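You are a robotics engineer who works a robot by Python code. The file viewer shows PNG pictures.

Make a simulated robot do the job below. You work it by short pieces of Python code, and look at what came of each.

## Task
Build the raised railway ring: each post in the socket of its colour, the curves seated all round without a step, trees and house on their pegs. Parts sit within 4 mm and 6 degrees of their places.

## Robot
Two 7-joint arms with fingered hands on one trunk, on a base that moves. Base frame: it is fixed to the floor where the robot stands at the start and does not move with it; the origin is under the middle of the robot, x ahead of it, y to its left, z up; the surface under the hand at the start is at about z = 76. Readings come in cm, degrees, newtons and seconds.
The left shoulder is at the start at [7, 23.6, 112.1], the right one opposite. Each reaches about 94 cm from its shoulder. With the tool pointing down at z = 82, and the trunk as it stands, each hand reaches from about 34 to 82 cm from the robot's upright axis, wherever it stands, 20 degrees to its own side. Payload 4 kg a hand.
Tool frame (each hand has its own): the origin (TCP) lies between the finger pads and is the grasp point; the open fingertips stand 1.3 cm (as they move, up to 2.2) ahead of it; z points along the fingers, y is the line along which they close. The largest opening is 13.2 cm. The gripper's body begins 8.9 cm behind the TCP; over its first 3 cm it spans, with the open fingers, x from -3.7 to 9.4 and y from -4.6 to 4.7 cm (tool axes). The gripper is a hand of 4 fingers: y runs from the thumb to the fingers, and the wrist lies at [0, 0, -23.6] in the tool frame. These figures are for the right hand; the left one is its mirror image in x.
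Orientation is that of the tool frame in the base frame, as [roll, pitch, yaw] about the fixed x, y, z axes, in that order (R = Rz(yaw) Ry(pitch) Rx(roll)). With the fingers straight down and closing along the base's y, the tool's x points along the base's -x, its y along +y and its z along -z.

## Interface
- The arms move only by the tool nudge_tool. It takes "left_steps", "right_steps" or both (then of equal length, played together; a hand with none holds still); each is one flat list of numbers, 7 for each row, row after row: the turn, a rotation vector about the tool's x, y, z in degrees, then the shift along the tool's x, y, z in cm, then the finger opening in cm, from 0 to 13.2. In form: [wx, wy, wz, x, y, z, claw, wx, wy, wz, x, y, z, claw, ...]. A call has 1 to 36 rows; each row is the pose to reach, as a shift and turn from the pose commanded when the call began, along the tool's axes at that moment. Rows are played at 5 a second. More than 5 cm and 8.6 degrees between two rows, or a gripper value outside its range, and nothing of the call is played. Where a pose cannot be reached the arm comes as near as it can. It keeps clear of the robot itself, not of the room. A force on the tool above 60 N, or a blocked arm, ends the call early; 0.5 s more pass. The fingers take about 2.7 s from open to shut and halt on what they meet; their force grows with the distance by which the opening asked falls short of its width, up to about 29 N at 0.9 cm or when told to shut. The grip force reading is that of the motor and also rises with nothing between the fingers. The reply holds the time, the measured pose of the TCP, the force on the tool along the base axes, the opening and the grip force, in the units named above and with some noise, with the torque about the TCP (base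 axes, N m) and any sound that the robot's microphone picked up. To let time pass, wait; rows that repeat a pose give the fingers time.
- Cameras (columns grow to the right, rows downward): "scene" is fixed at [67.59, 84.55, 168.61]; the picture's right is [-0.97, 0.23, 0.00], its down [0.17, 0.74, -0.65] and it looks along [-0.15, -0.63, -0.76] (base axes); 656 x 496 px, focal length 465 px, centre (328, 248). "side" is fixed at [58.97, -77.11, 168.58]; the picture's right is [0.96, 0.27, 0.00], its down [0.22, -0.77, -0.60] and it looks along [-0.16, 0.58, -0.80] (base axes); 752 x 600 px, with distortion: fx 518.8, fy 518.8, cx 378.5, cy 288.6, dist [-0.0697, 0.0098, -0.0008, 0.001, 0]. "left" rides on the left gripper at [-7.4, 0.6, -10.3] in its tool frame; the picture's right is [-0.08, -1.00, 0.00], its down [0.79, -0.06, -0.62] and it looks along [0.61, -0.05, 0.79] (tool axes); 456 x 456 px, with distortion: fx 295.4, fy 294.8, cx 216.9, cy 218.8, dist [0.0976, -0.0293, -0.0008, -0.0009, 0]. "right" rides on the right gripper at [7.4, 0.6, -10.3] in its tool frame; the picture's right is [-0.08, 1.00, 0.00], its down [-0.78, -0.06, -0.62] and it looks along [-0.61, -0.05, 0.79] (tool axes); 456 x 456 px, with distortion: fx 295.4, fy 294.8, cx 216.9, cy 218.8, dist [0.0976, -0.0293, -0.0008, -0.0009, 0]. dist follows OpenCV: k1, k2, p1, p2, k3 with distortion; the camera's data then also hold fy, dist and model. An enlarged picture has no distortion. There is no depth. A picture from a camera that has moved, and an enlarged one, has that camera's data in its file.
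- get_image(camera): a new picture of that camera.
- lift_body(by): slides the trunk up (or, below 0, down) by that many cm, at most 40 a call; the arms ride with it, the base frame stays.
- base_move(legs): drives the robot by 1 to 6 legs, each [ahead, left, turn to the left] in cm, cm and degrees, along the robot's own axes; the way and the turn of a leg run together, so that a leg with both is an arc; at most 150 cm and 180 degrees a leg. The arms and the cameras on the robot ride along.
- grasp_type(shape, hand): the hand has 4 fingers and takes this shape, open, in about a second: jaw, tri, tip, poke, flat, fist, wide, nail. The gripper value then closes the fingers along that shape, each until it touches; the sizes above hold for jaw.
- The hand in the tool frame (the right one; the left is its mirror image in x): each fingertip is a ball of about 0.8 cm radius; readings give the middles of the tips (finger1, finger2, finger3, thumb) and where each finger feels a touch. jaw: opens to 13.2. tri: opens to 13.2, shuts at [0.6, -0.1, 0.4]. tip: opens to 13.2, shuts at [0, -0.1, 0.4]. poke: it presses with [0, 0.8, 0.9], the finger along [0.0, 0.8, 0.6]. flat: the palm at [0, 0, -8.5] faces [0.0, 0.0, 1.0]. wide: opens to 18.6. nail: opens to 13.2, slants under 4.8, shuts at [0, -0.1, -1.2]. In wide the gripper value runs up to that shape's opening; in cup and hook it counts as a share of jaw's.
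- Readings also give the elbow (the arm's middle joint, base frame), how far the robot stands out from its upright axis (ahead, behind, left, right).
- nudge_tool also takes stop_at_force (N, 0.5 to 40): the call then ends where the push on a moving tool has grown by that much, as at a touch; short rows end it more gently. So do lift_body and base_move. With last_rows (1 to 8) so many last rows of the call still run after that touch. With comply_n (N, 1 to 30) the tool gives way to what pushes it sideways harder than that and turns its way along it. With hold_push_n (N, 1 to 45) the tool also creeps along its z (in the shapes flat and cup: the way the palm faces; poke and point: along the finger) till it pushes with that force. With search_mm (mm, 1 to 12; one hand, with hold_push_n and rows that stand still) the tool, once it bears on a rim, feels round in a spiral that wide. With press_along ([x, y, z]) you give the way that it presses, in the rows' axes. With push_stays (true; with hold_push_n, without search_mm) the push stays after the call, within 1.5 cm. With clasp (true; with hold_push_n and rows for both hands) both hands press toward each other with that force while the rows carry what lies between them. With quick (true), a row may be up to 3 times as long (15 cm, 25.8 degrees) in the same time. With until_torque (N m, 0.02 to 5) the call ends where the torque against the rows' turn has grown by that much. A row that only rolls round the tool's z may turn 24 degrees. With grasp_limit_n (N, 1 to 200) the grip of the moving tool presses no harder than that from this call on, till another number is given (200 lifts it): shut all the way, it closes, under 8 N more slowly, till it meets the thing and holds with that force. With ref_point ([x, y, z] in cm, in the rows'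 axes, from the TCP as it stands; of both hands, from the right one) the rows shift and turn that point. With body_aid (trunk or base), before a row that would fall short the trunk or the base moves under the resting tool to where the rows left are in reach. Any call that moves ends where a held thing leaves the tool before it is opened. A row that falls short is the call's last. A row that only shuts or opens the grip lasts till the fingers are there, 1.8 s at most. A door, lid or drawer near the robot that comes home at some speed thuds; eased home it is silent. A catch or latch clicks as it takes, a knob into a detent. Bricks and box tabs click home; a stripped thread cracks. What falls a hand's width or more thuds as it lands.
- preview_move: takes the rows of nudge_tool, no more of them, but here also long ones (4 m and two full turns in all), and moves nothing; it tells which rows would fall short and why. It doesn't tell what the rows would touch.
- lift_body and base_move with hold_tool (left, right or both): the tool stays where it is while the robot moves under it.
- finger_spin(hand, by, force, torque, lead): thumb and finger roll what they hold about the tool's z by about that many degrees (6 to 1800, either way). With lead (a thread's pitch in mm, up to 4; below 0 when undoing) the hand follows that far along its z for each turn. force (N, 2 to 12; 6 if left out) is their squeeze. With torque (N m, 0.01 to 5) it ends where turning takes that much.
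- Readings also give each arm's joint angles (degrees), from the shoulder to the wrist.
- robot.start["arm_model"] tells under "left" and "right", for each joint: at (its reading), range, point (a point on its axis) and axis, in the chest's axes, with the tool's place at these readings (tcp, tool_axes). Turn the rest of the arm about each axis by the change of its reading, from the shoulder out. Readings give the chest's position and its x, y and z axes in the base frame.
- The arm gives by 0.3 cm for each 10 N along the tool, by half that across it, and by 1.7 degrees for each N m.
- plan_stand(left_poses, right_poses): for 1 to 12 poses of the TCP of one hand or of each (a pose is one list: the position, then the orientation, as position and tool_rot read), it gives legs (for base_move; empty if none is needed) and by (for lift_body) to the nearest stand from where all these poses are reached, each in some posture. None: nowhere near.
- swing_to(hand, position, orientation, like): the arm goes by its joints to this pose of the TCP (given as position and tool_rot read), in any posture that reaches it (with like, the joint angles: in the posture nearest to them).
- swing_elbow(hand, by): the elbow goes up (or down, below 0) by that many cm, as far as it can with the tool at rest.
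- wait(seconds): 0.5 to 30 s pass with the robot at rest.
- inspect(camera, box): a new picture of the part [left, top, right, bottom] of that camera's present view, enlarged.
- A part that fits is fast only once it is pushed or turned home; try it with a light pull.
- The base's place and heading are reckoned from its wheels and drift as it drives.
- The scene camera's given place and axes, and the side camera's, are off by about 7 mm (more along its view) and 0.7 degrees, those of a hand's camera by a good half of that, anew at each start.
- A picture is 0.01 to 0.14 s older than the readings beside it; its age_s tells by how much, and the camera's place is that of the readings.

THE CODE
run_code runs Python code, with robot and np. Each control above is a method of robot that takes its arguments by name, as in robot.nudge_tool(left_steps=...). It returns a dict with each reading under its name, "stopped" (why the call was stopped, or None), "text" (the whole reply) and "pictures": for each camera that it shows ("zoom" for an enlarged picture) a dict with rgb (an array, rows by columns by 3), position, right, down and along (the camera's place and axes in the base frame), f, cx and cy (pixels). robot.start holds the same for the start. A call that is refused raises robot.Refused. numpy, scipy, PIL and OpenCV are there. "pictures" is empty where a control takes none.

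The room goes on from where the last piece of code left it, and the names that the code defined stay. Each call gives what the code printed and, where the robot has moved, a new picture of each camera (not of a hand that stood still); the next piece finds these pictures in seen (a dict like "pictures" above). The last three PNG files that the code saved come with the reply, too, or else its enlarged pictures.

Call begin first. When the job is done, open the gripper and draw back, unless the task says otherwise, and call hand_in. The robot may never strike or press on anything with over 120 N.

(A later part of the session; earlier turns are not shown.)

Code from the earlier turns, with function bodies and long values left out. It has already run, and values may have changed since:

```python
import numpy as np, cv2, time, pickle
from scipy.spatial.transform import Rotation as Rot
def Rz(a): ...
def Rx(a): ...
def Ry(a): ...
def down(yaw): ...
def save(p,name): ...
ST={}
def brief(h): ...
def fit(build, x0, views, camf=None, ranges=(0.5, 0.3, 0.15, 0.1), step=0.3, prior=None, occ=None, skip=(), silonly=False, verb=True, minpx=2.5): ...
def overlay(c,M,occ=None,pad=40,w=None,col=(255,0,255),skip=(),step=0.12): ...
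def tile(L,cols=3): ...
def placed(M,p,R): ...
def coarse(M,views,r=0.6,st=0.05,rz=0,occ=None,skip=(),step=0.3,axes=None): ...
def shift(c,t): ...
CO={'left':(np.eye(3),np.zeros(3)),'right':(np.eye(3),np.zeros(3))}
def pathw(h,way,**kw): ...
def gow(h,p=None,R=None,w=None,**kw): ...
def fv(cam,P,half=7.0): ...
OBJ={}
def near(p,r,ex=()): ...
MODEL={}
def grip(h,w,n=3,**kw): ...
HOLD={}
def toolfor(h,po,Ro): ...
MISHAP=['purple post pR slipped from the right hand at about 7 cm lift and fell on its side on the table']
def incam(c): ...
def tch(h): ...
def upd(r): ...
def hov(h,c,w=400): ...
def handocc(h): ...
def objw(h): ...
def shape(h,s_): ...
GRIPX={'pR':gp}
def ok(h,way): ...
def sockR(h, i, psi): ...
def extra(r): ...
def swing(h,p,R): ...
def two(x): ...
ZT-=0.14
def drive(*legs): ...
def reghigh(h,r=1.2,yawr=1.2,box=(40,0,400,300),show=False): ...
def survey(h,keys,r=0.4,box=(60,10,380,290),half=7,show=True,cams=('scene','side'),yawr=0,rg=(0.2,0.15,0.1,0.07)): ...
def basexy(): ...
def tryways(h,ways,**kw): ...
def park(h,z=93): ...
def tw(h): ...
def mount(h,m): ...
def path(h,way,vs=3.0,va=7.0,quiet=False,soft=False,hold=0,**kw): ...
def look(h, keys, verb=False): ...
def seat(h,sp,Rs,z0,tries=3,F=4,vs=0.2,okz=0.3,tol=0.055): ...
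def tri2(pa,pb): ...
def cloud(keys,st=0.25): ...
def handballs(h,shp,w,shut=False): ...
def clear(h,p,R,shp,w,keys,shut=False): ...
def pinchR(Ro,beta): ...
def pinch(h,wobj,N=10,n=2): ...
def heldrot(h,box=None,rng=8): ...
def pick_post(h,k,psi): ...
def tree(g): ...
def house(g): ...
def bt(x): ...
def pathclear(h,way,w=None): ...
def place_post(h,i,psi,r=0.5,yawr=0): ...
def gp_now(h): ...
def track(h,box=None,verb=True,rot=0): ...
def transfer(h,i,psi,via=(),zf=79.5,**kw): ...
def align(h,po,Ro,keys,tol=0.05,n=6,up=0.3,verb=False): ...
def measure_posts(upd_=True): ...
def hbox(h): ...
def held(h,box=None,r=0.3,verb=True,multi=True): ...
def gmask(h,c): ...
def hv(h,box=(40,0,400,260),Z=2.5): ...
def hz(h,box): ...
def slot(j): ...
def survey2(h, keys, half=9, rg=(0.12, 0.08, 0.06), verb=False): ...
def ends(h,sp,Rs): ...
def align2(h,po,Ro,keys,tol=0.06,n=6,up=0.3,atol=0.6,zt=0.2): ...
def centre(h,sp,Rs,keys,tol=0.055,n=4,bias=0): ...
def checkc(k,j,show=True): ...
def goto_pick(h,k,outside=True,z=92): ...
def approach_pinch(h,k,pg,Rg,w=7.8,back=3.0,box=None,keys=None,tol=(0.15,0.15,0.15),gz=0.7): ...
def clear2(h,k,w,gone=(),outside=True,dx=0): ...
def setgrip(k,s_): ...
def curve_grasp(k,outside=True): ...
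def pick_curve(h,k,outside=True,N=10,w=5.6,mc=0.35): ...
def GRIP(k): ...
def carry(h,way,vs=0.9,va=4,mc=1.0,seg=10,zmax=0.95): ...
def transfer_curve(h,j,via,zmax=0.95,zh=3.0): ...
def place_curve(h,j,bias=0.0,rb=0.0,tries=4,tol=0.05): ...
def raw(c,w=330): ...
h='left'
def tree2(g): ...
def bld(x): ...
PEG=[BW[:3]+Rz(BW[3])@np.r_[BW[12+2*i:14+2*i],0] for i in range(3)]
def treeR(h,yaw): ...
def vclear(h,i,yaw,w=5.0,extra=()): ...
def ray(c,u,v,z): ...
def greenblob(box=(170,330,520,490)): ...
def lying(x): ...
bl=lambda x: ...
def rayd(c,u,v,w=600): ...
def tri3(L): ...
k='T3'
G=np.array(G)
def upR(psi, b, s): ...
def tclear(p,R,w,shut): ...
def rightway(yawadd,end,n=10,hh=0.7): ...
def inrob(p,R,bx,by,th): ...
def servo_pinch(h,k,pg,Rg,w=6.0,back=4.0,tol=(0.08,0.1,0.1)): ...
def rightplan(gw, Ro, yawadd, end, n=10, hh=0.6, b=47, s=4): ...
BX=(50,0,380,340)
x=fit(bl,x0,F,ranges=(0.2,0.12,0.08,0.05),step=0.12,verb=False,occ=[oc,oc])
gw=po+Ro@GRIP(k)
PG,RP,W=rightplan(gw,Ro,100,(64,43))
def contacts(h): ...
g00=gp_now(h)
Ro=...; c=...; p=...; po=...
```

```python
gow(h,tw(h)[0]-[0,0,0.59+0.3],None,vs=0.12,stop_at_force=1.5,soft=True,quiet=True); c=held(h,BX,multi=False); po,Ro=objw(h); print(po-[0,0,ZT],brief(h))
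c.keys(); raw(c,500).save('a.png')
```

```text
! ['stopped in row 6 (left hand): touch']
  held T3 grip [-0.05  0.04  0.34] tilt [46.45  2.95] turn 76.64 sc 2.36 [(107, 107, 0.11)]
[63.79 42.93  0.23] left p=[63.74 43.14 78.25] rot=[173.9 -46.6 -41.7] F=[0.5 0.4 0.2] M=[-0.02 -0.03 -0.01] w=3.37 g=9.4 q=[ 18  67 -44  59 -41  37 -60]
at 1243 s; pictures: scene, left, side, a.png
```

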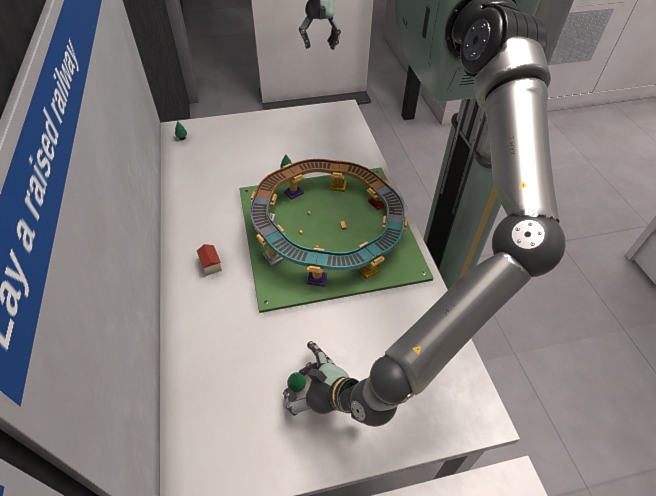

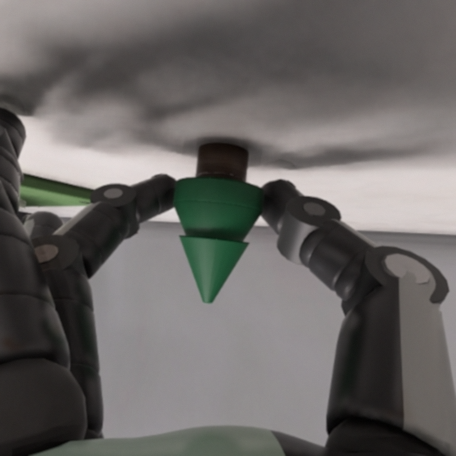

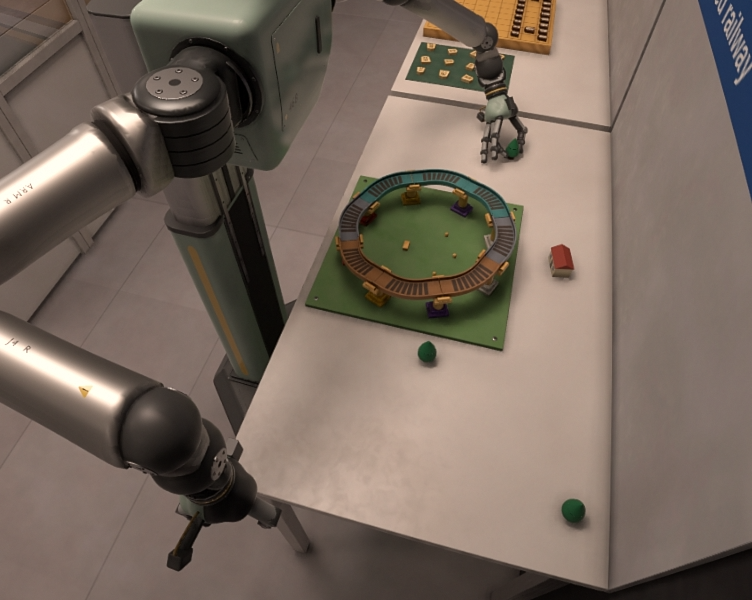

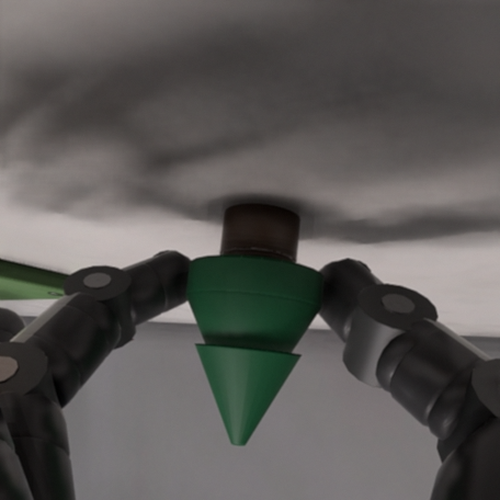

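```python
print(tch(h)); grip(h,4.4,n=4); grip(h,6.2,n=3); c=held(h,BX,multi=False)
po,Ro=objw(h); OBJ[k]=(np.r_[po[:2],ZT],np.eye(3)); HOLD.pop(h)
p,R=tw(h); pathw(h,[(p-R[:,2]*1.5,None,None)],vs=0.5,quiet=True,stop_at_force=5); pathw(h,[(p-R[:,2]*7+[0,0,2],None,None)],vs=1.5,quiet=True)
way=[((58,44,92),down(130))]; print(pathclear(h,way,6.2)); ok(h,way); pathw(h,[(a,b_,6.2) for a,b_ in way],quiet=True)
shape(h,'jaw'); grip(h,6.2,n=6); reghigh(h); 
F=[fv(n,OBJ[k][0]+[0,0,3],3) for n in('scene','side')]; oc=handocc(h); bu=lambda x:placed(MODEL[k],np.r_[x,ZT],np.eye(3))
x0=OBJ[k][0][:2]+coarse(bu(OBJ[k][0][:2]),F,r=0.4,occ=oc)[0][:2]
x=fit(bu,x0,F,ranges=(0.2,0.12,0.08,0.05),step=0.12,verb=False,occ=[oc,oc]); print(x,fit.info); OBJ[k]=(np.r_[x,ZT],np.eye(3))
save(tile([overlay(v,bu(x),w=300,pad=40,step=0.15,occ=oc) for v in F]),'sh.png')
```

```text
[[nan, nan, nan], [-0.1, 1.92, 0.38], [nan, nan, nan], [-0.1, -1.86, 0.3]]
  held T3 grip [-0.08 -0.02  0.33] tilt [46.19  4.1 ] turn 76.55 sc 2.38 [(119, 119, 0.08)]
(np.float64(6.0), 99, np.float64(27.4))
  register left d= [ 0.2  -0.12 -0.42 -0.16] ztot -0.17 score 2.14 [(180, 197, 0.21)]
[63.71 43.28] [(124, 125, 0.24), (230, 230, 0.2)]
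at 1256 s; pictures: scene, left, side, sh.png
```

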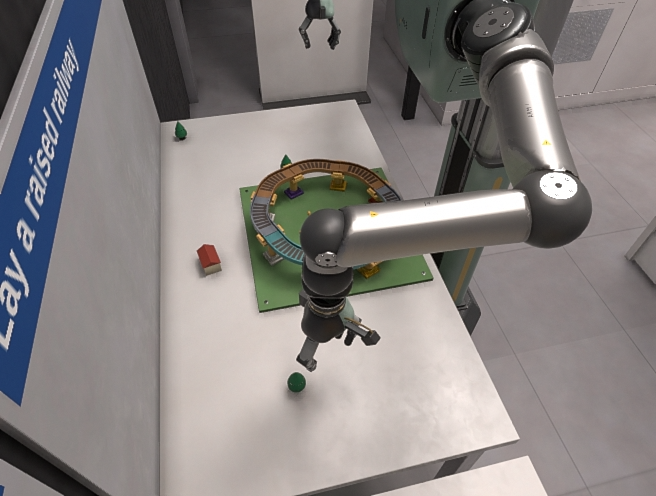

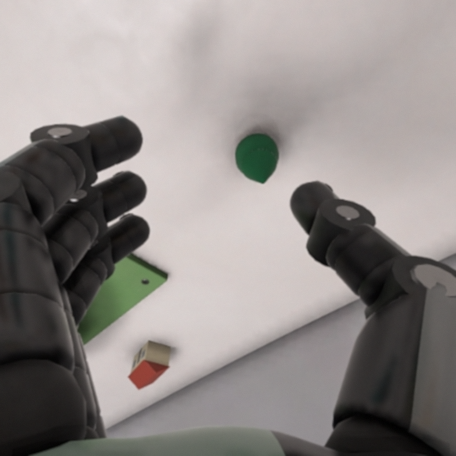

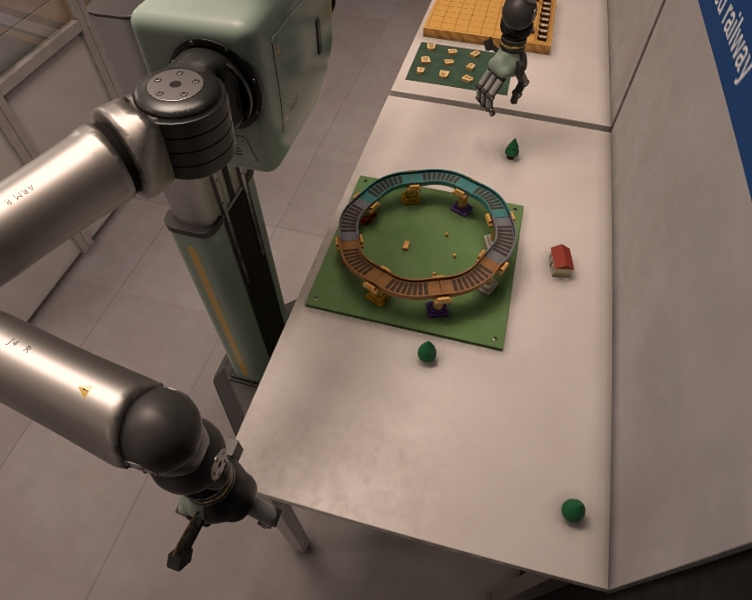

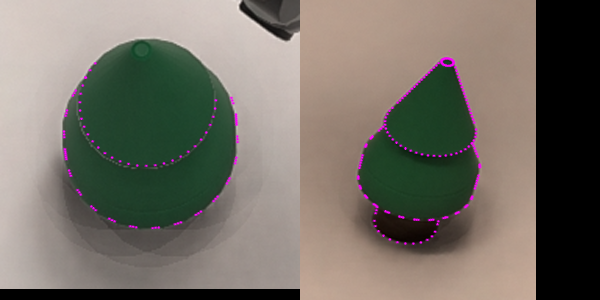

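```python
GRIPX[k]=np.array([0,0,1.2]); R=down(100); pg=OBJ[k][0]+GRIP(k)-R@G
print(pg,clear(h,pg,R,'jaw',5.6,near(pg,30,[k])))
way=[(pg+[0,0,11],R)]; ok(h,way+[(pg,R),(np.r_[pg[:2]+[-2,-8],91],down(130)),(PEG[1]+[0,0,14],down(172)),(PEG[1]+[0,0,1.5],down(172))])
pathw(h,[(a,b_,5.6) for a,b_ in way],quiet=True); reghigh(h)
c=servo_pinch(h,k,pg,R,w=5.6,back=5.5); save(hov(h,c,400),'sh.png'); print(brief(h),CO[h][1])
```

```text
[63.6  43.26 77.58] (17.45, 0.28, 21.0)
  register left d= [-0.18  0.25  0.23  0.11] ztot 0.06 score 2.08 [(241, 247, 0.26)]
  held T3 grip [ 0.1  -0.13  6.18] tilt [-0.06 -0.26] turn 10.39 sc 2.26 [(111, 111, 0.05)]
  held T3 grip [-0.02  0.04  1.26] tilt [-0.12 -0.21] turn 10.14 sc 2.21 [(108, 108, 0.04)]
  held T3 grip [ 0.02 -0.23  0.43] tilt [-0.02 -0.12] turn 10.10 sc 2.23 [(106, 106, 0.04)]
  ! ['stopped in row 2 (left hand): touch']
  held T3 grip [-0.02 -0.16  0.42] tilt [-0.08 -0.17] turn 10.03 sc 2.24 [(106, 106, 0.04)]
left p=[63.68 43.06 77.47] rot=[-179.8    0.1  -80. ] F=[ 0.4 -0.3  1.7] M=[-0.01  0.05 -0.03] w=5.63 g=0.1 q=[ 59  62 -84  70 -64  -6 -74] [-0.05  0.26  0.1 ]
at 1266 s; pictures: scene, left, side, sh.png
```

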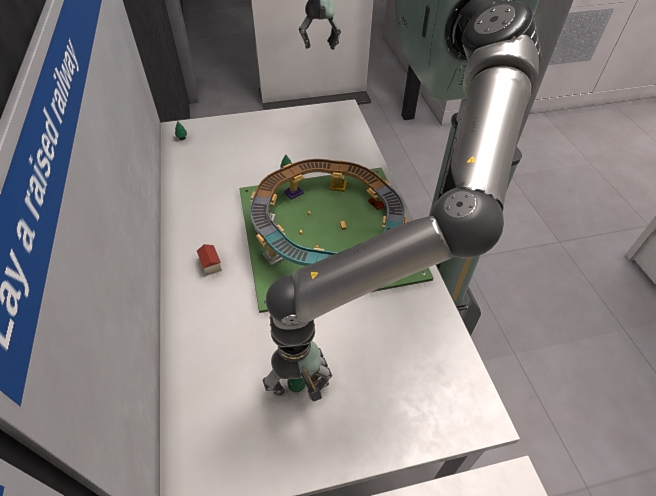

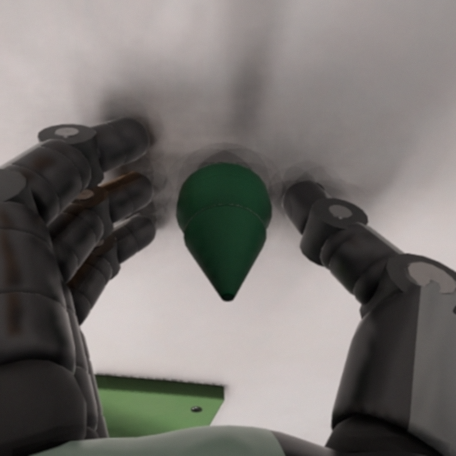

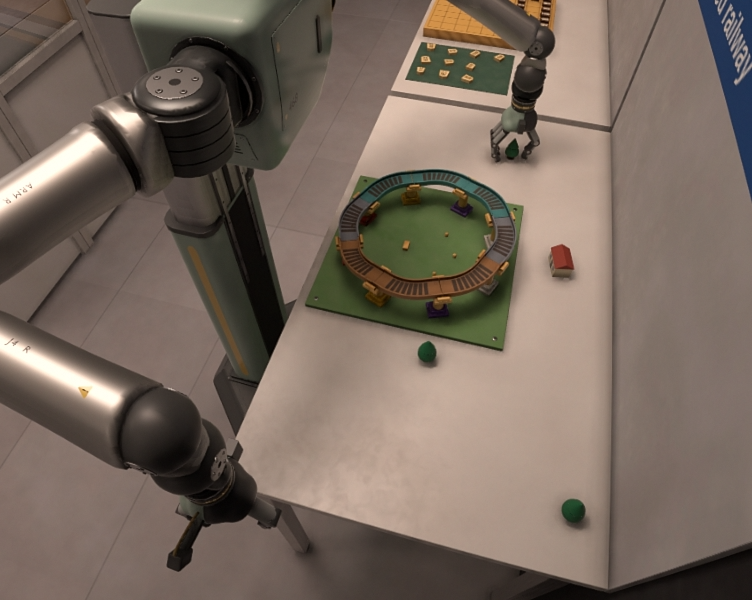

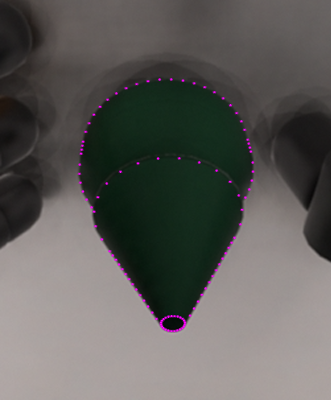

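```python
p,R=tw(h); gow(h,p+[0,0,0.4],None,quiet=True); gow(h,p+[0,0,0.12],None,vs=0.15,quiet=True); upd(robot.wait(seconds=0.6)); print(ST['left_mean force'],tch(h)); held(h,multi=False)
grip(h,4.4); grip(h,0,grasp_limit_n=7)
for i in range(3):
    print(contacts(h),ST[h+'_width'],ST[h+'_force'],ST[h+'_grip_force'],ST[h+'_fingertips'])
    if ST[h+'_grip_force']>5: break
    grip(h,0)
c=held(h,r=0.6); print(contacts(h)); save(hov(h,c,400),'sh.png')
```

```text
[0.11, -0.06, 0.28] []
  held T3 grip [ 0.   -0.14  0.51] tilt [-0.2  -0.19] turn 10.18 sc 2.27 [(106, 106, 0.05)]
Traceback (most recent call last):
  File "code132", line 5, in <module>
    print(contacts(h),ST[h+'_width'],ST[h+'_force'],ST[h+'_grip_force'],ST[h+'_fingertips'])
          ~~~~~~~~^^^
  File "code127", line 8, in contacts
    k,t,A=HOLD[h]; T=np.array(tch(h)); T=(T[~np.isnan(T[:,0])]-t)@A; return np.round(np.c_[np.hypot(T[:,0],T[:,1]),T[:,2]],2).tolist()
                                                      ~^^^^^
IndexError: too many indices for array: array is 1-dimensional, but 2 were indexed
at 1271 s; pictures: scene, left, side, 2266_zoom.png
```

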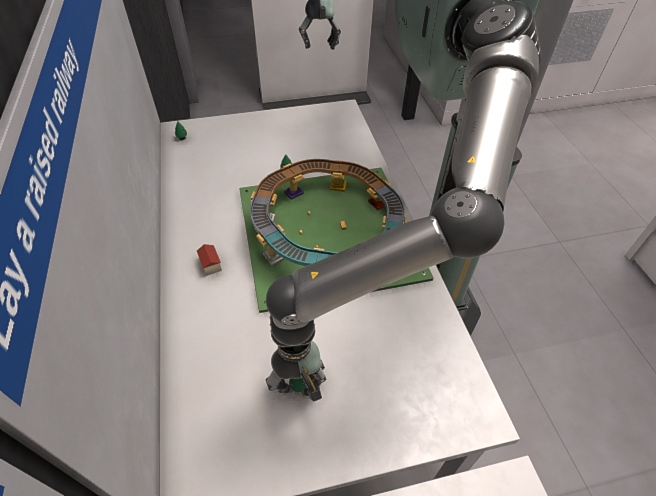

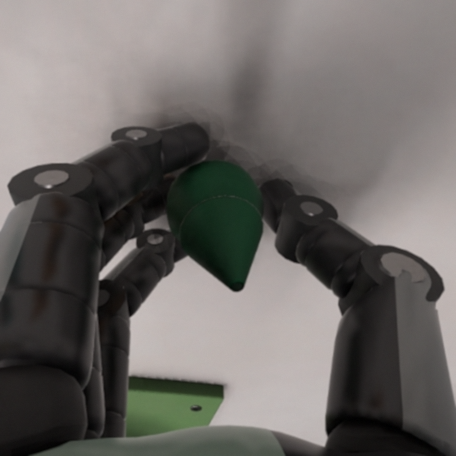

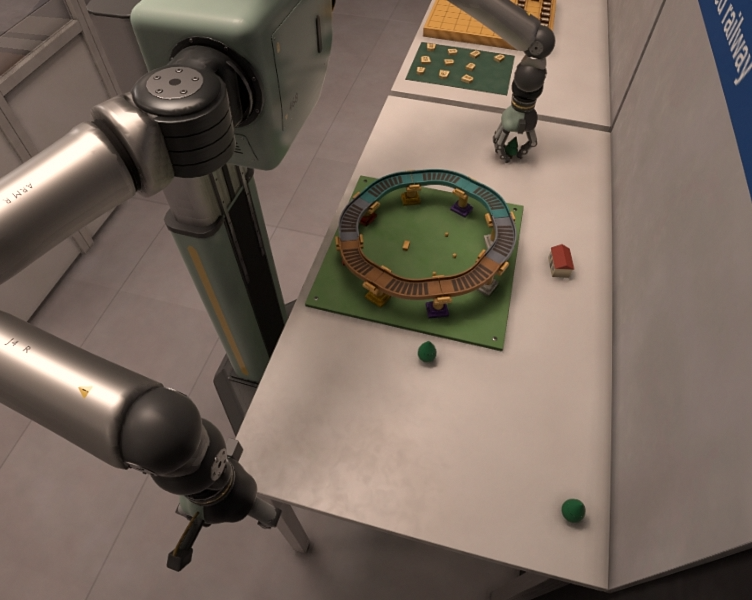

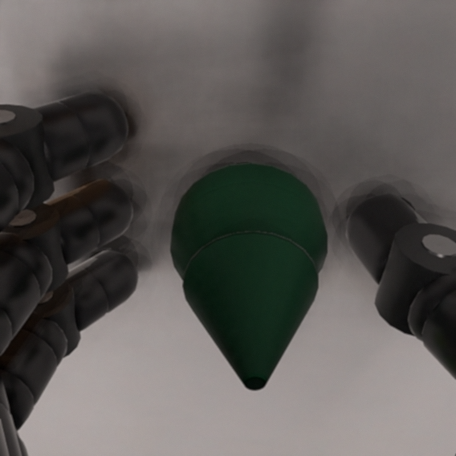

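```python
def contacts(h):
    k,t,A=HOLD[h]; T=np.array(tch(h))
    if T.ndim<2: return []
    T=(T-t)@A; return np.round(np.c_[np.hypot(T[:,0],T[:,1]),T[:,2]],2).tolist()
def heldwide(h,rng=16,st=4,box=None):
    k,t,A=HOLD[h]; ct=incam(hz(h,box or hbox(h))); g=t+A@[0,0,3.0]; B=[]
    for a in np.arange(-rng,rng+.1,st):
      for b in np.arange(-rng/2,rng/2+.1,st):
        Q=Rx(a)@Ry(b); sh,sc,n=coarse(placed(MODEL[k],g+Q@(t-g),Q@A),[ct],r=0.5,st=0.1,step=0.4); B.append((sc,a,b,sh))
    sc,a,b,sh=max(B,key=lambda q:q[0]); Q=Rx(a)@Ry(b); HOLD[h]=(k,g+Q@(t-g)+sh,Q@A); held(h,box=box,r=0.15,verb=False); return held(h,box=box,r=0.15)
upd(robot.wait(seconds=0.5)); print(tch(h),ST[h+'_width'],ST['left_mean force'],ST[h+'_grip_force'],ST[h+'_fingertips'])
c=heldwide(h); print(contacts(h),objw(h)[0]-[0,0,ZT]); save(hov(h,c,400),'sh.png')
```

```text
[[nan, nan, nan], [0.1, 1.5, 0.78], [1.76, 0.88, -0.46], [0.02, -1.63, 0.04]] 1.72 [-0.23, 0.51, 0.15] 7.2 [[-2.23, 0.64, 0.55], [-0.01, 2.23, 0.51], [2.33, 0.5, 0.51], [-0.07, -2.49, 0.26]]
  held T3 grip [ 0.18  0.2  -0.11] tilt [4.47 6.32] turn 10.31 sc 1.53 [(49, 62, 0.05)]
[[2.14, 2.06], [1.17, 1.05], [nan, nan], [1.25, 1.3]] [63.51 43.13  0.67]
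at 1273 s; pictures: scene, left, side, sh.png
```

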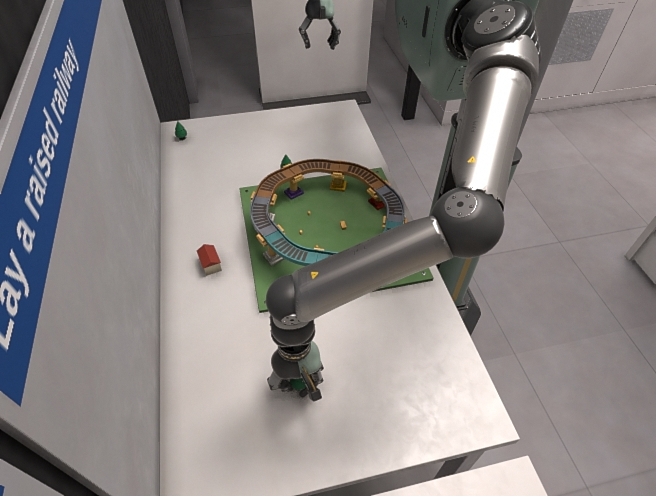

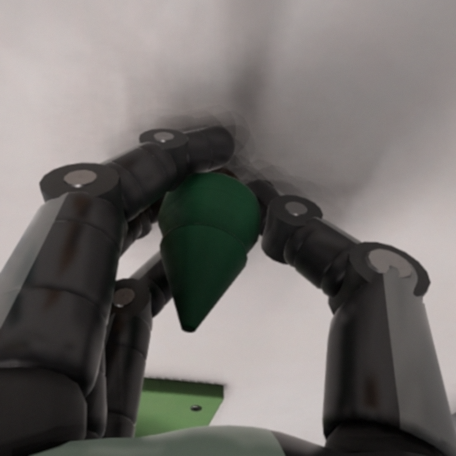

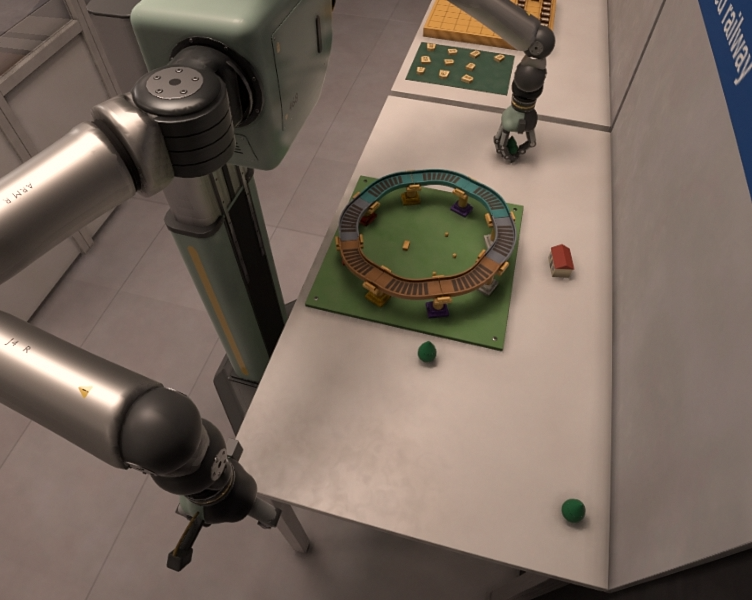

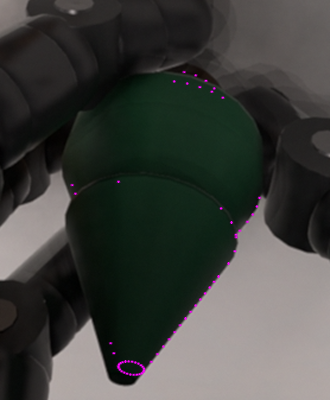

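```python
upd(robot.wait(seconds=1.0)); print(tch(h),ST[h+'_width'],ST['left_mean force'],ST[h+'_grip_force'],ST[h+'_fingertips'])
c=heldwide(h,rng=12,st=3); print(contacts(h),objw(h)[0]-[0,0,ZT])
po,Ro=objw(h); F=[fv(n,po+[0,0,2.5],3) for n in('scene','side')]
save(tile([hov(h,c,400)]+[overlay(v,placed(MODEL[k],po,Ro),w=400,pad=80,step=0.3) for v in F]),'sh.png')
```

```text
[[-1.73, 1.42, -0.99], [-0.06, 1.4, 0.06], [1.62, 0.83, -0.78], [-0.05, -1.25, -0.27]] 1.03 [-0.05, 0.14, -0.07] 6.6 [[-2.28, 0.21, 0.43], [0.0, 1.77, 0.52], [2.31, -0.24, 0.37], [0.01, -1.63, 0.18]]
  held T3 grip [-0.26  0.25 -0.49] tilt [5.83 6.59] turn 8.41 sc 2.01 [(58, 58, 0.05)]
[[1.78, 1.6], [1.12, 0.72], [1.92, 1.79], [1.46, 0.9]] [63.39 43.59  1.05]
at 1276 s; pictures: scene, side, sh.png
```

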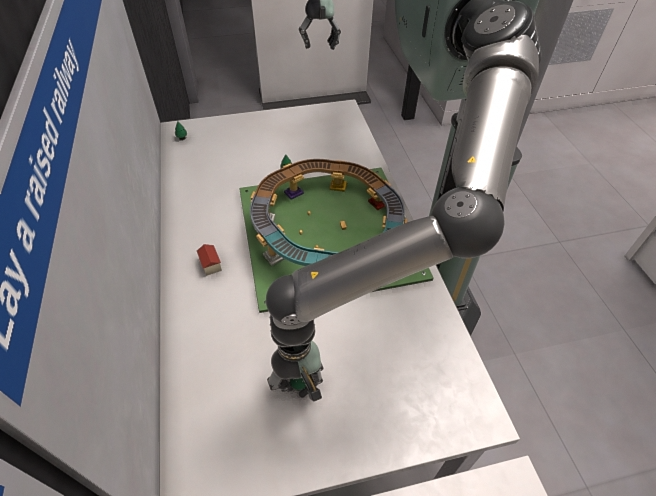

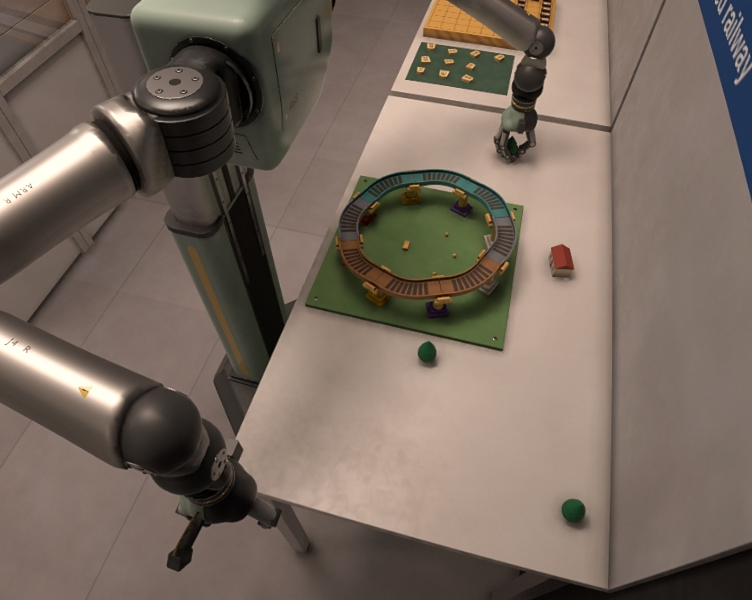

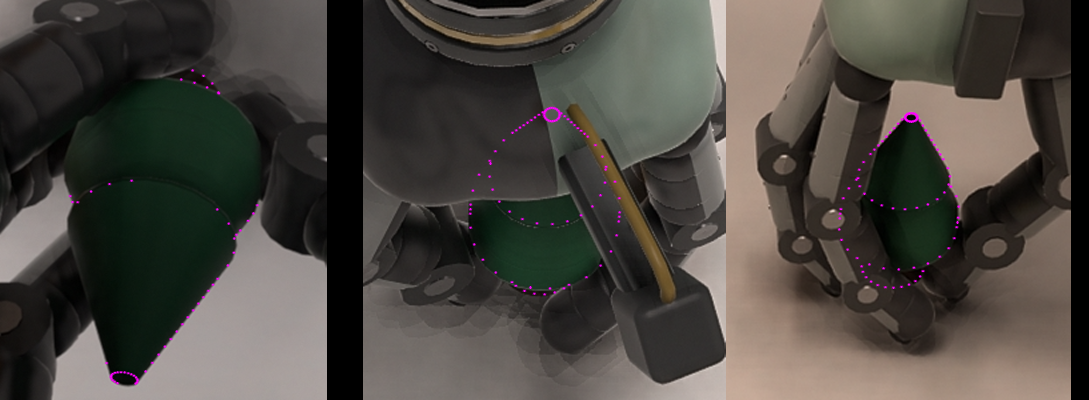

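```python
def tipsw(h):
    p,R=tw(h); return np.array(ST[h+'_fingertips'])@R.T+p
def fit3(h,half=3.5,pri=(0.2,2.0)):
    k,t,A=HOLD[h]; c=hz(h,hbox(h)); po,Ro=objw(h); F=[fv(n,po+[0,0,2.5],half) for n in('scene','side')]; oc=handocc(h); p,R=tw(h); g=t+A@[0,0,2.5]
    def ob(x):
        Q=Rot.from_rotvec(np.radians(x[6:9])).as_matrix(); return g+Q@(t-g)+x[3:6],Q@A
    def bld(x):
        t1,A1=ob(x); return placed(MODEL[k],p+x[:3]+R@t1,R@A1)
    vs_=[c]+F
    x=fit(bld,np.zeros(9),vs_,camf=lambda x,i:shift(c,x[:3]) if i==0 else vs_[i],ranges=(0.15,0.1,0.07),step=0.15,occ=[None,oc,oc],prior=lambda x:np.r_[x[:3]/0.1,x[3:6]/pri[0],x[6:]/pri[1]],verb=False)
    HOLD[h]=(k,)+ob(x); print('  fit3',x,fit.info,'tilt',np.degrees(np.arcsin(HOLD[h][2][:2,2])),'bottom',HOLD[h][1])
    fit3.ims=[overlay(v,bld(x),occ=o,w=350,pad=50,step=0.15) for v,o in zip([shift(c,x[:3])]+F,[None,oc,oc])]
gow(h,tw(h)[0]+[0,0,0.8],None,vs=0.3,quiet=True); held(h); fit3(h)
po,Ro=objw(h); Ru=treeR(h,100); pt,Rt=toolfor(h,np.r_[po[:2],ZT+1.7],Ru); gow(h,pt,Rt,vs=0.3,va=2,quiet=True); held(h); fit3(h)
po,Ro=objw(h); print(po-[0,0,ZT],np.degrees(np.arcsin(Ro[:2,2])),tipsw(h)[:,2]-po[2],contacts(h))
save(tile(fit3.ims),'sh.png')
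```

```text
held T3 grip [-0.26  0.25 -0.5 ] tilt [5.66 6.59] turn 8.45 sc 2.03 [(58, 58, 0.06)]
  fit3 [-0.01 -0.04 -0.07 -0.01  0.02 -0.04 -0.49  0.72  1.99] [(72, 72, 0.07), (0, 0, 0), (79, 101, 0.16)] tilt [4.73 6.28] bottom [-0.35  0.14  0.65]
  held T3 grip [-0.26  0.26 -0.51] tilt [5.67 6.48] turn 11.24 sc 2.08 [(54, 54, 0.05)]
  fit3 [-0.   -0.02 -0.07  0.01 -0.01 -0.03 -0.27 -0.19 -0.45] [(61, 61, 0.08), (0, 0, 0), (99, 119, 0.11)] tilt [5.91 6.16] bottom [-0.38  0.12  0.65]
[63.37 43.59  1.7 ] [ 0.42 -1.16] [0.14 0.34 0.45 0.3 ] [[1.86, 1.7], [1.19, 0.59], [1.83, 1.72], [1.44, 0.88]]
at 1280 s; pictures: scene, left, side, sh.png
```

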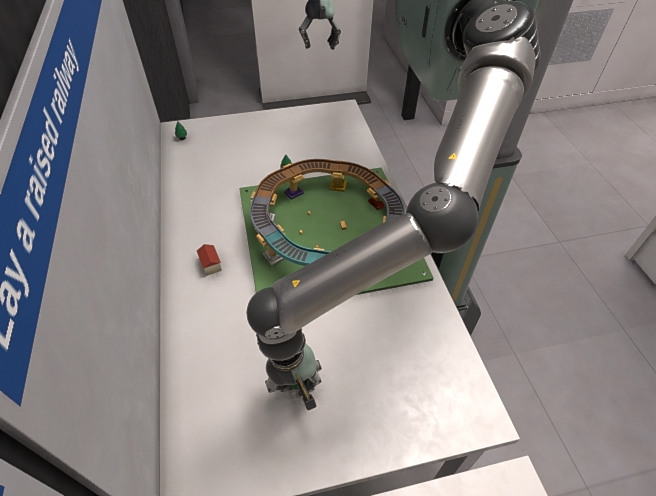

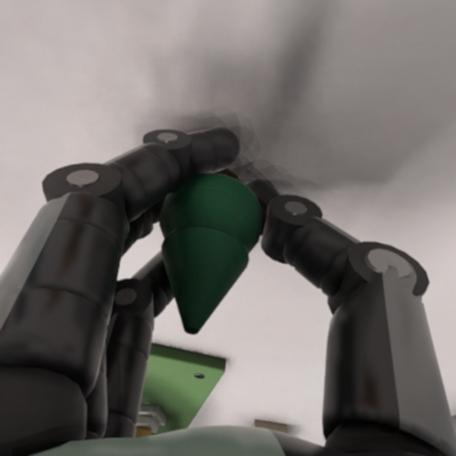

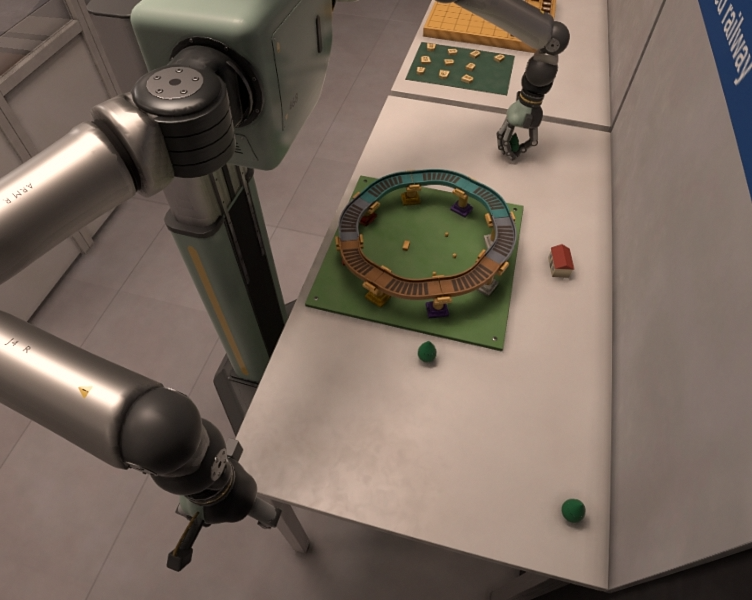

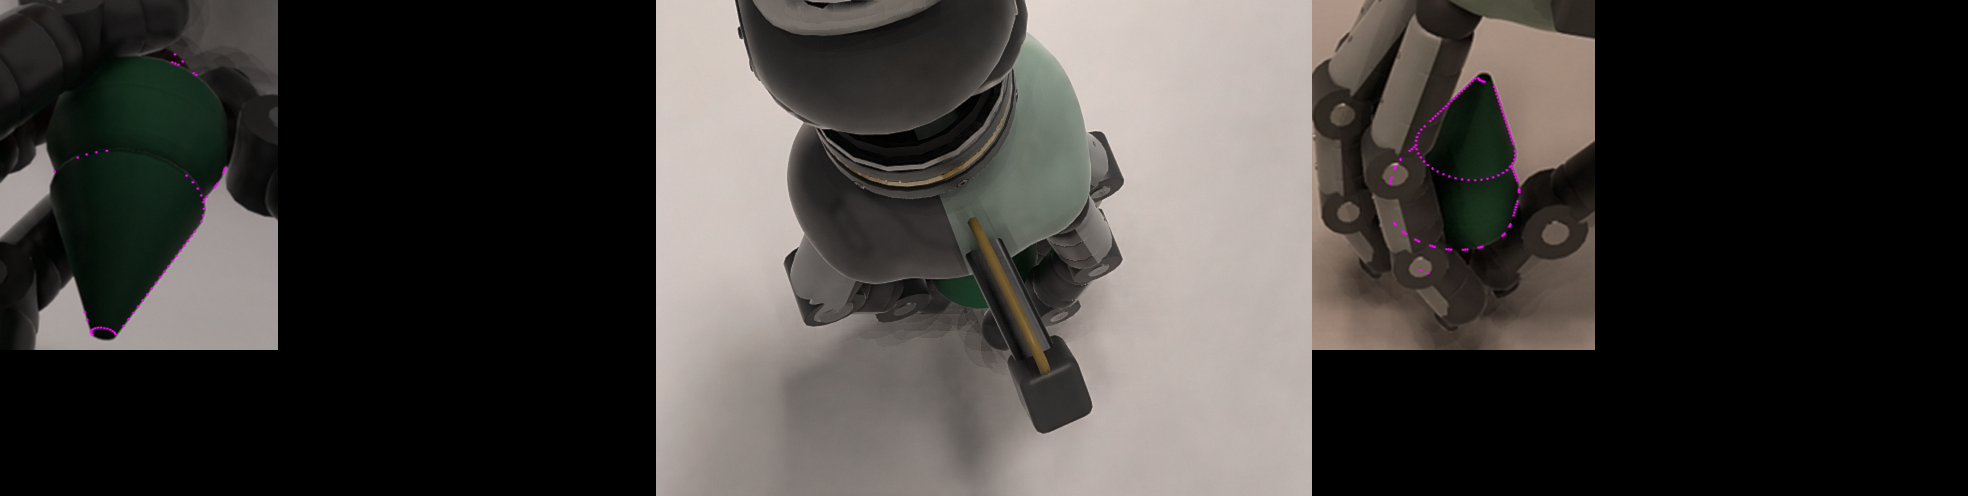

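```python
gow(h,tw(h)[0]-[0,0,0.8],None,vs=0.15,stop_at_force=1.5,soft=True,quiet=True); print(objw(h)[0]-[0,0,ZT],tipsw(h)[:,2]-ZT,tch(h),ST[h+'_force'])
grip(h,4.6,n=5); print(tch(h),ST[h+'_force'],tipsw(h)[:,2]-ZT)
po,Ro=objw(h); p,R=tw(h); po=np.r_[(p+R@[0,-0.1,0])[:2],ZT]; HOLD[h]=(k,R.T@(po-p),R.T@np.eye(3))
c=hz(h,hbox(h)); raw(c,500).save('a.png')
```

```text
! ['stopped in row 6 (left hand): touch']
[63.37 43.59  1.11] [1.29 1.45 1.65 1.41] [[-1.66, 1.41, -1.06], [-0.03, 1.27, 0.13], [1.58, 0.76, -0.79], [-0.06, -1.15, -0.32]] [0.8, 0.5, -0.5]
[[nan, nan, nan], [nan, nan, nan], [nan, nan, nan], [-0.63, -3.95, 1.48]] [-0.4, -0.8, 4.8] [1.4  1.61 1.83 1.12]
at 1287 s; pictures: scene, left, side, a.png
```

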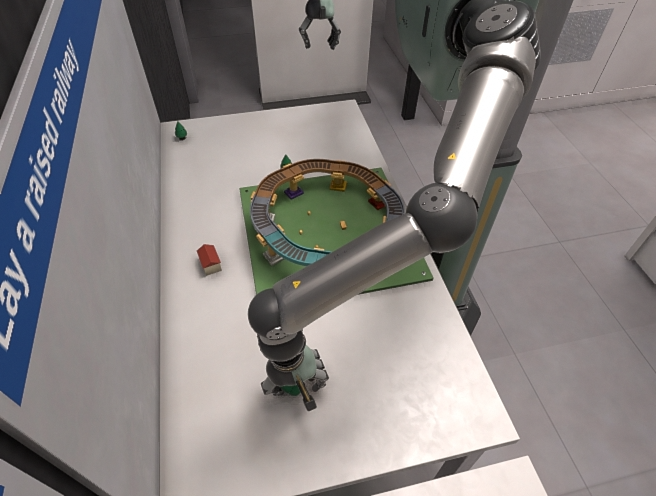

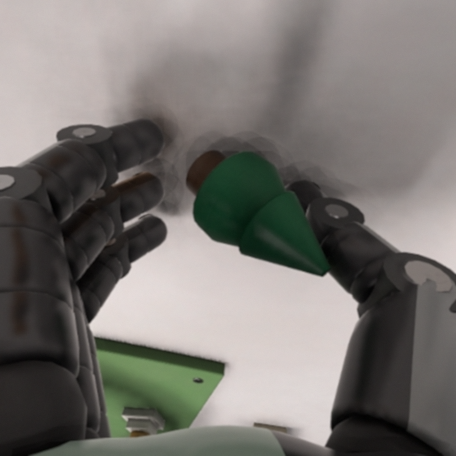

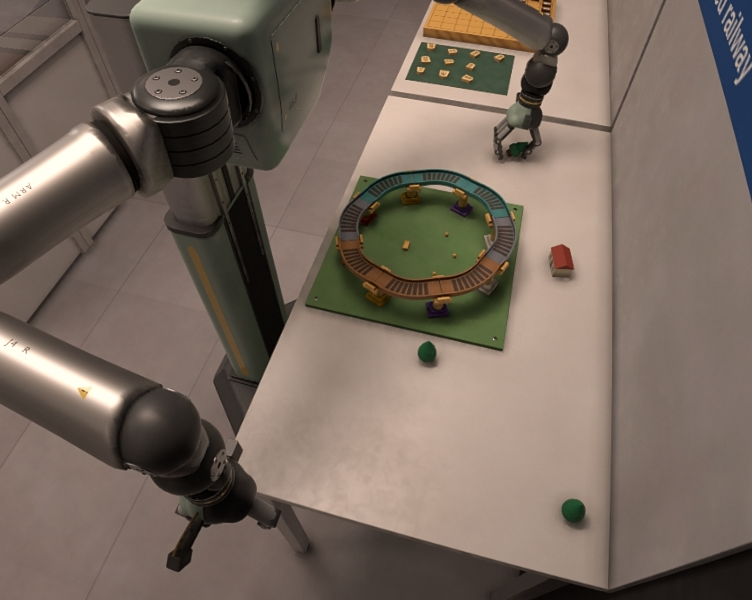

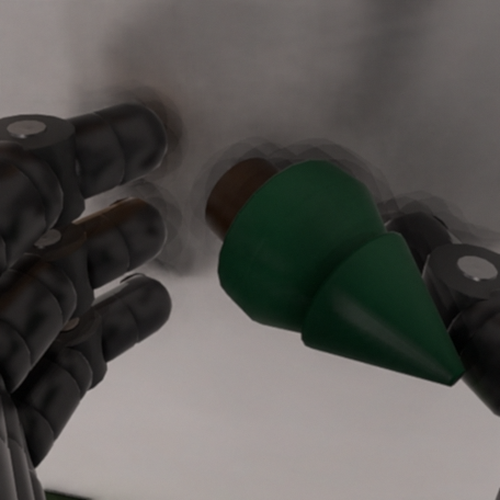

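```python
MISHAP.append('T3 tipped against the thumb when set down from a cradle hold; thumb touched table 5 N.')
ct=incam(c); p,R=tw(h); B=[]
def leanpose(x):  # rim contact x,y; lean direction; lean angle
    Q=Rz(x[2])@Ry(x[3]); return np.r_[x[:2],ZT]-Q@np.array([1.02,0,0]),Q
def lm(x):
    po,Ro=leanpose(x); return placed(MODEL[k],R.T@(po-p),R.T@Ro)
ty=np.degrees(np.arctan2(-R[1,1],-R[0,1])); c0=(p+R@[0,-0.5,0])[:2]
for dr in range(-30,31,10):
    for an in range(25,50,4):
        x=np.r_[c0,ty+dr,an]; sh,sc,n=coarse(lm(x),[ct],r=1.0,st=0.1,step=0.4); B.append((sc,dr,an,R@sh))
B.sort(key=lambda b:-b[0]); print(B[:3]); sc,dr,an,sh=B[0]; po,Ro=leanpose(np.r_[c0,ty+dr,an]); po=po+sh
HOLD[h]=(k,R.T@(po-p),R.T@Ro); c=held(h,r=0.2); po,Ro=objw(h); u=Ro[:,2]
print('lean',np.degrees(np.arccos(u[2])),'dir',np.degrees(np.arctan2(u[1],u[0])),'thumb dir',ty,'bottom',po-[0,0,ZT],HOLD[h][1],HOLD[h][2][:,2],tipsw(h))
save(tile([hov(h,c,400),overlay(fv('side',po+[0,0,2],3),placed(MODEL[k],po,Ro),w=500,pad=120,step=0.3)]),'sh.png')
```

```text
[(np.float64(1.7696313076331966), 0, 45, array([-0.71,  0.59,  0.01])), (np.float64(1.5160608291625977), 0, 49, array([-0.81,  0.57,  0.02])), (np.float64(1.5109516012257542), -10, 49, array([-0.96,  0.85,  0.  ]))]
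  held T3 grip [-0.58 -0.1   0.32] tilt [  5.37 -40.08] turn -3.12 sc 2.04 [(109, 109, 0.1)]
lean 46.21279681662819 dir 7.276188364347839 thumb dir 9.711623843322394 bottom [62.73 43.74  0.57] [-0.69  0.67  1.23] [ 0.09 -0.64 -0.76] [[60.25 44.99 77.35]
 [60.51 42.73 77.56]
 [60.93 40.48 77.78]
 [67.24 43.9  77.01]]
at 1287 s; pictures: scene, side, sh.png
```

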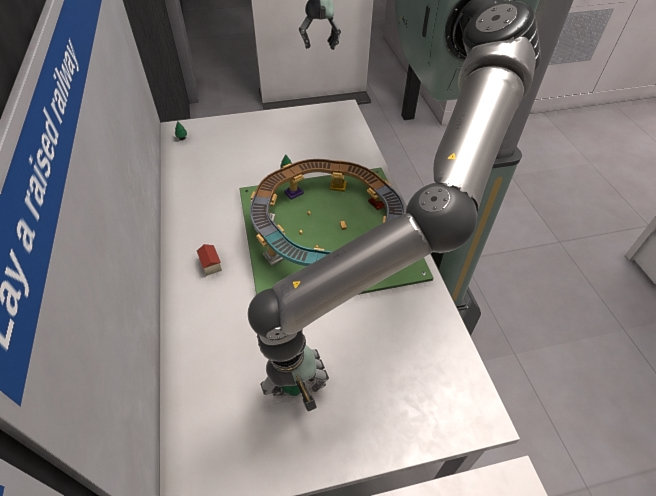

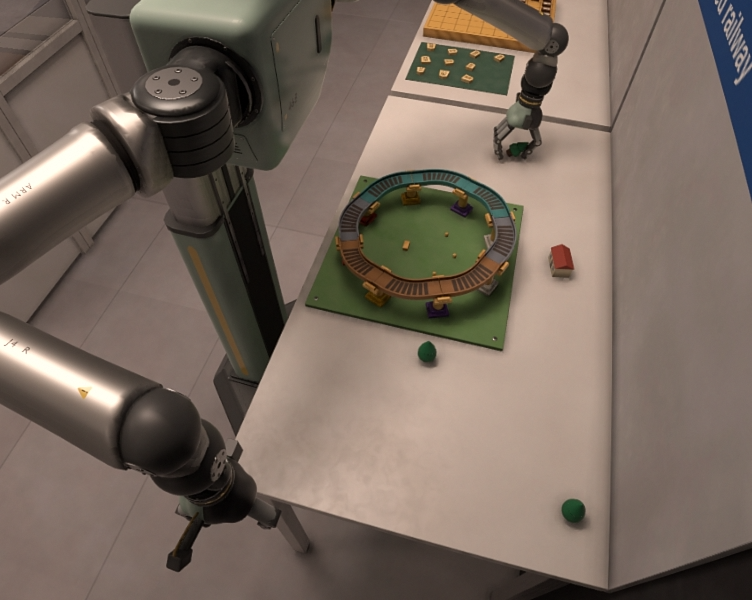

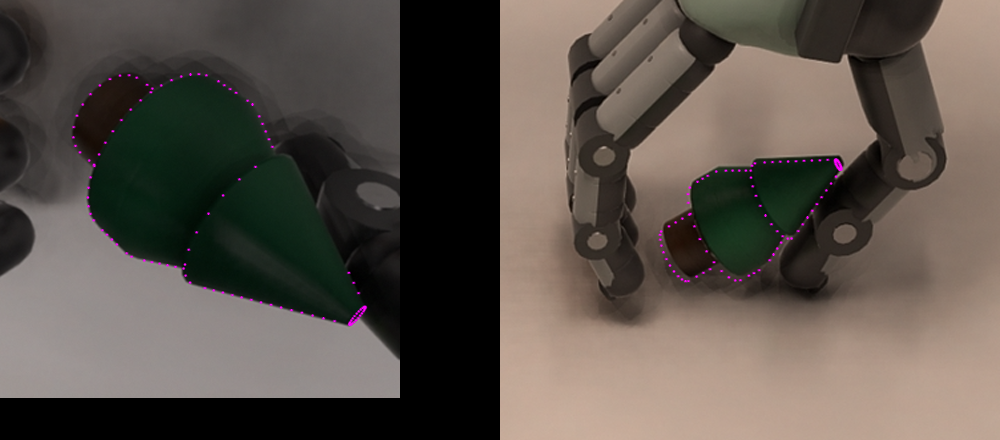

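```python
p,R=tw(h); d=np.r_[u[:2]/np.linalg.norm(u[:2]),0]; L=3.96
def arc(a): a=np.radians(a+6.5); return L*(np.sin(a)*d+np.cos(a)*np.array([0,0,1.]))
way=[(p+arc(a)-arc(47),None,None) for a in(42,37,32)]
pathw(h,way,vs=0.15,quiet=True); c=hz(h,hbox(h)); raw(c,400).save('a.png'); print(tch(h),ST[h+'_force'])
way=[(p+arc(a)-arc(47),None,None) for a in(27,22,17,13)]
pathw(h,way,vs=0.15,quiet=True); upd(robot.wait(seconds=1.5)); c=hz(h,hbox(h)); raw(c,400).save('b.png'); print(tch(h),ST[h+'_force'])
```

```text
[] [0.8, 0.5, -0.6]
[] [0.6, 1.2, 0.3]
at 1294 s; pictures: scene, left, side, a.png, b.png
```

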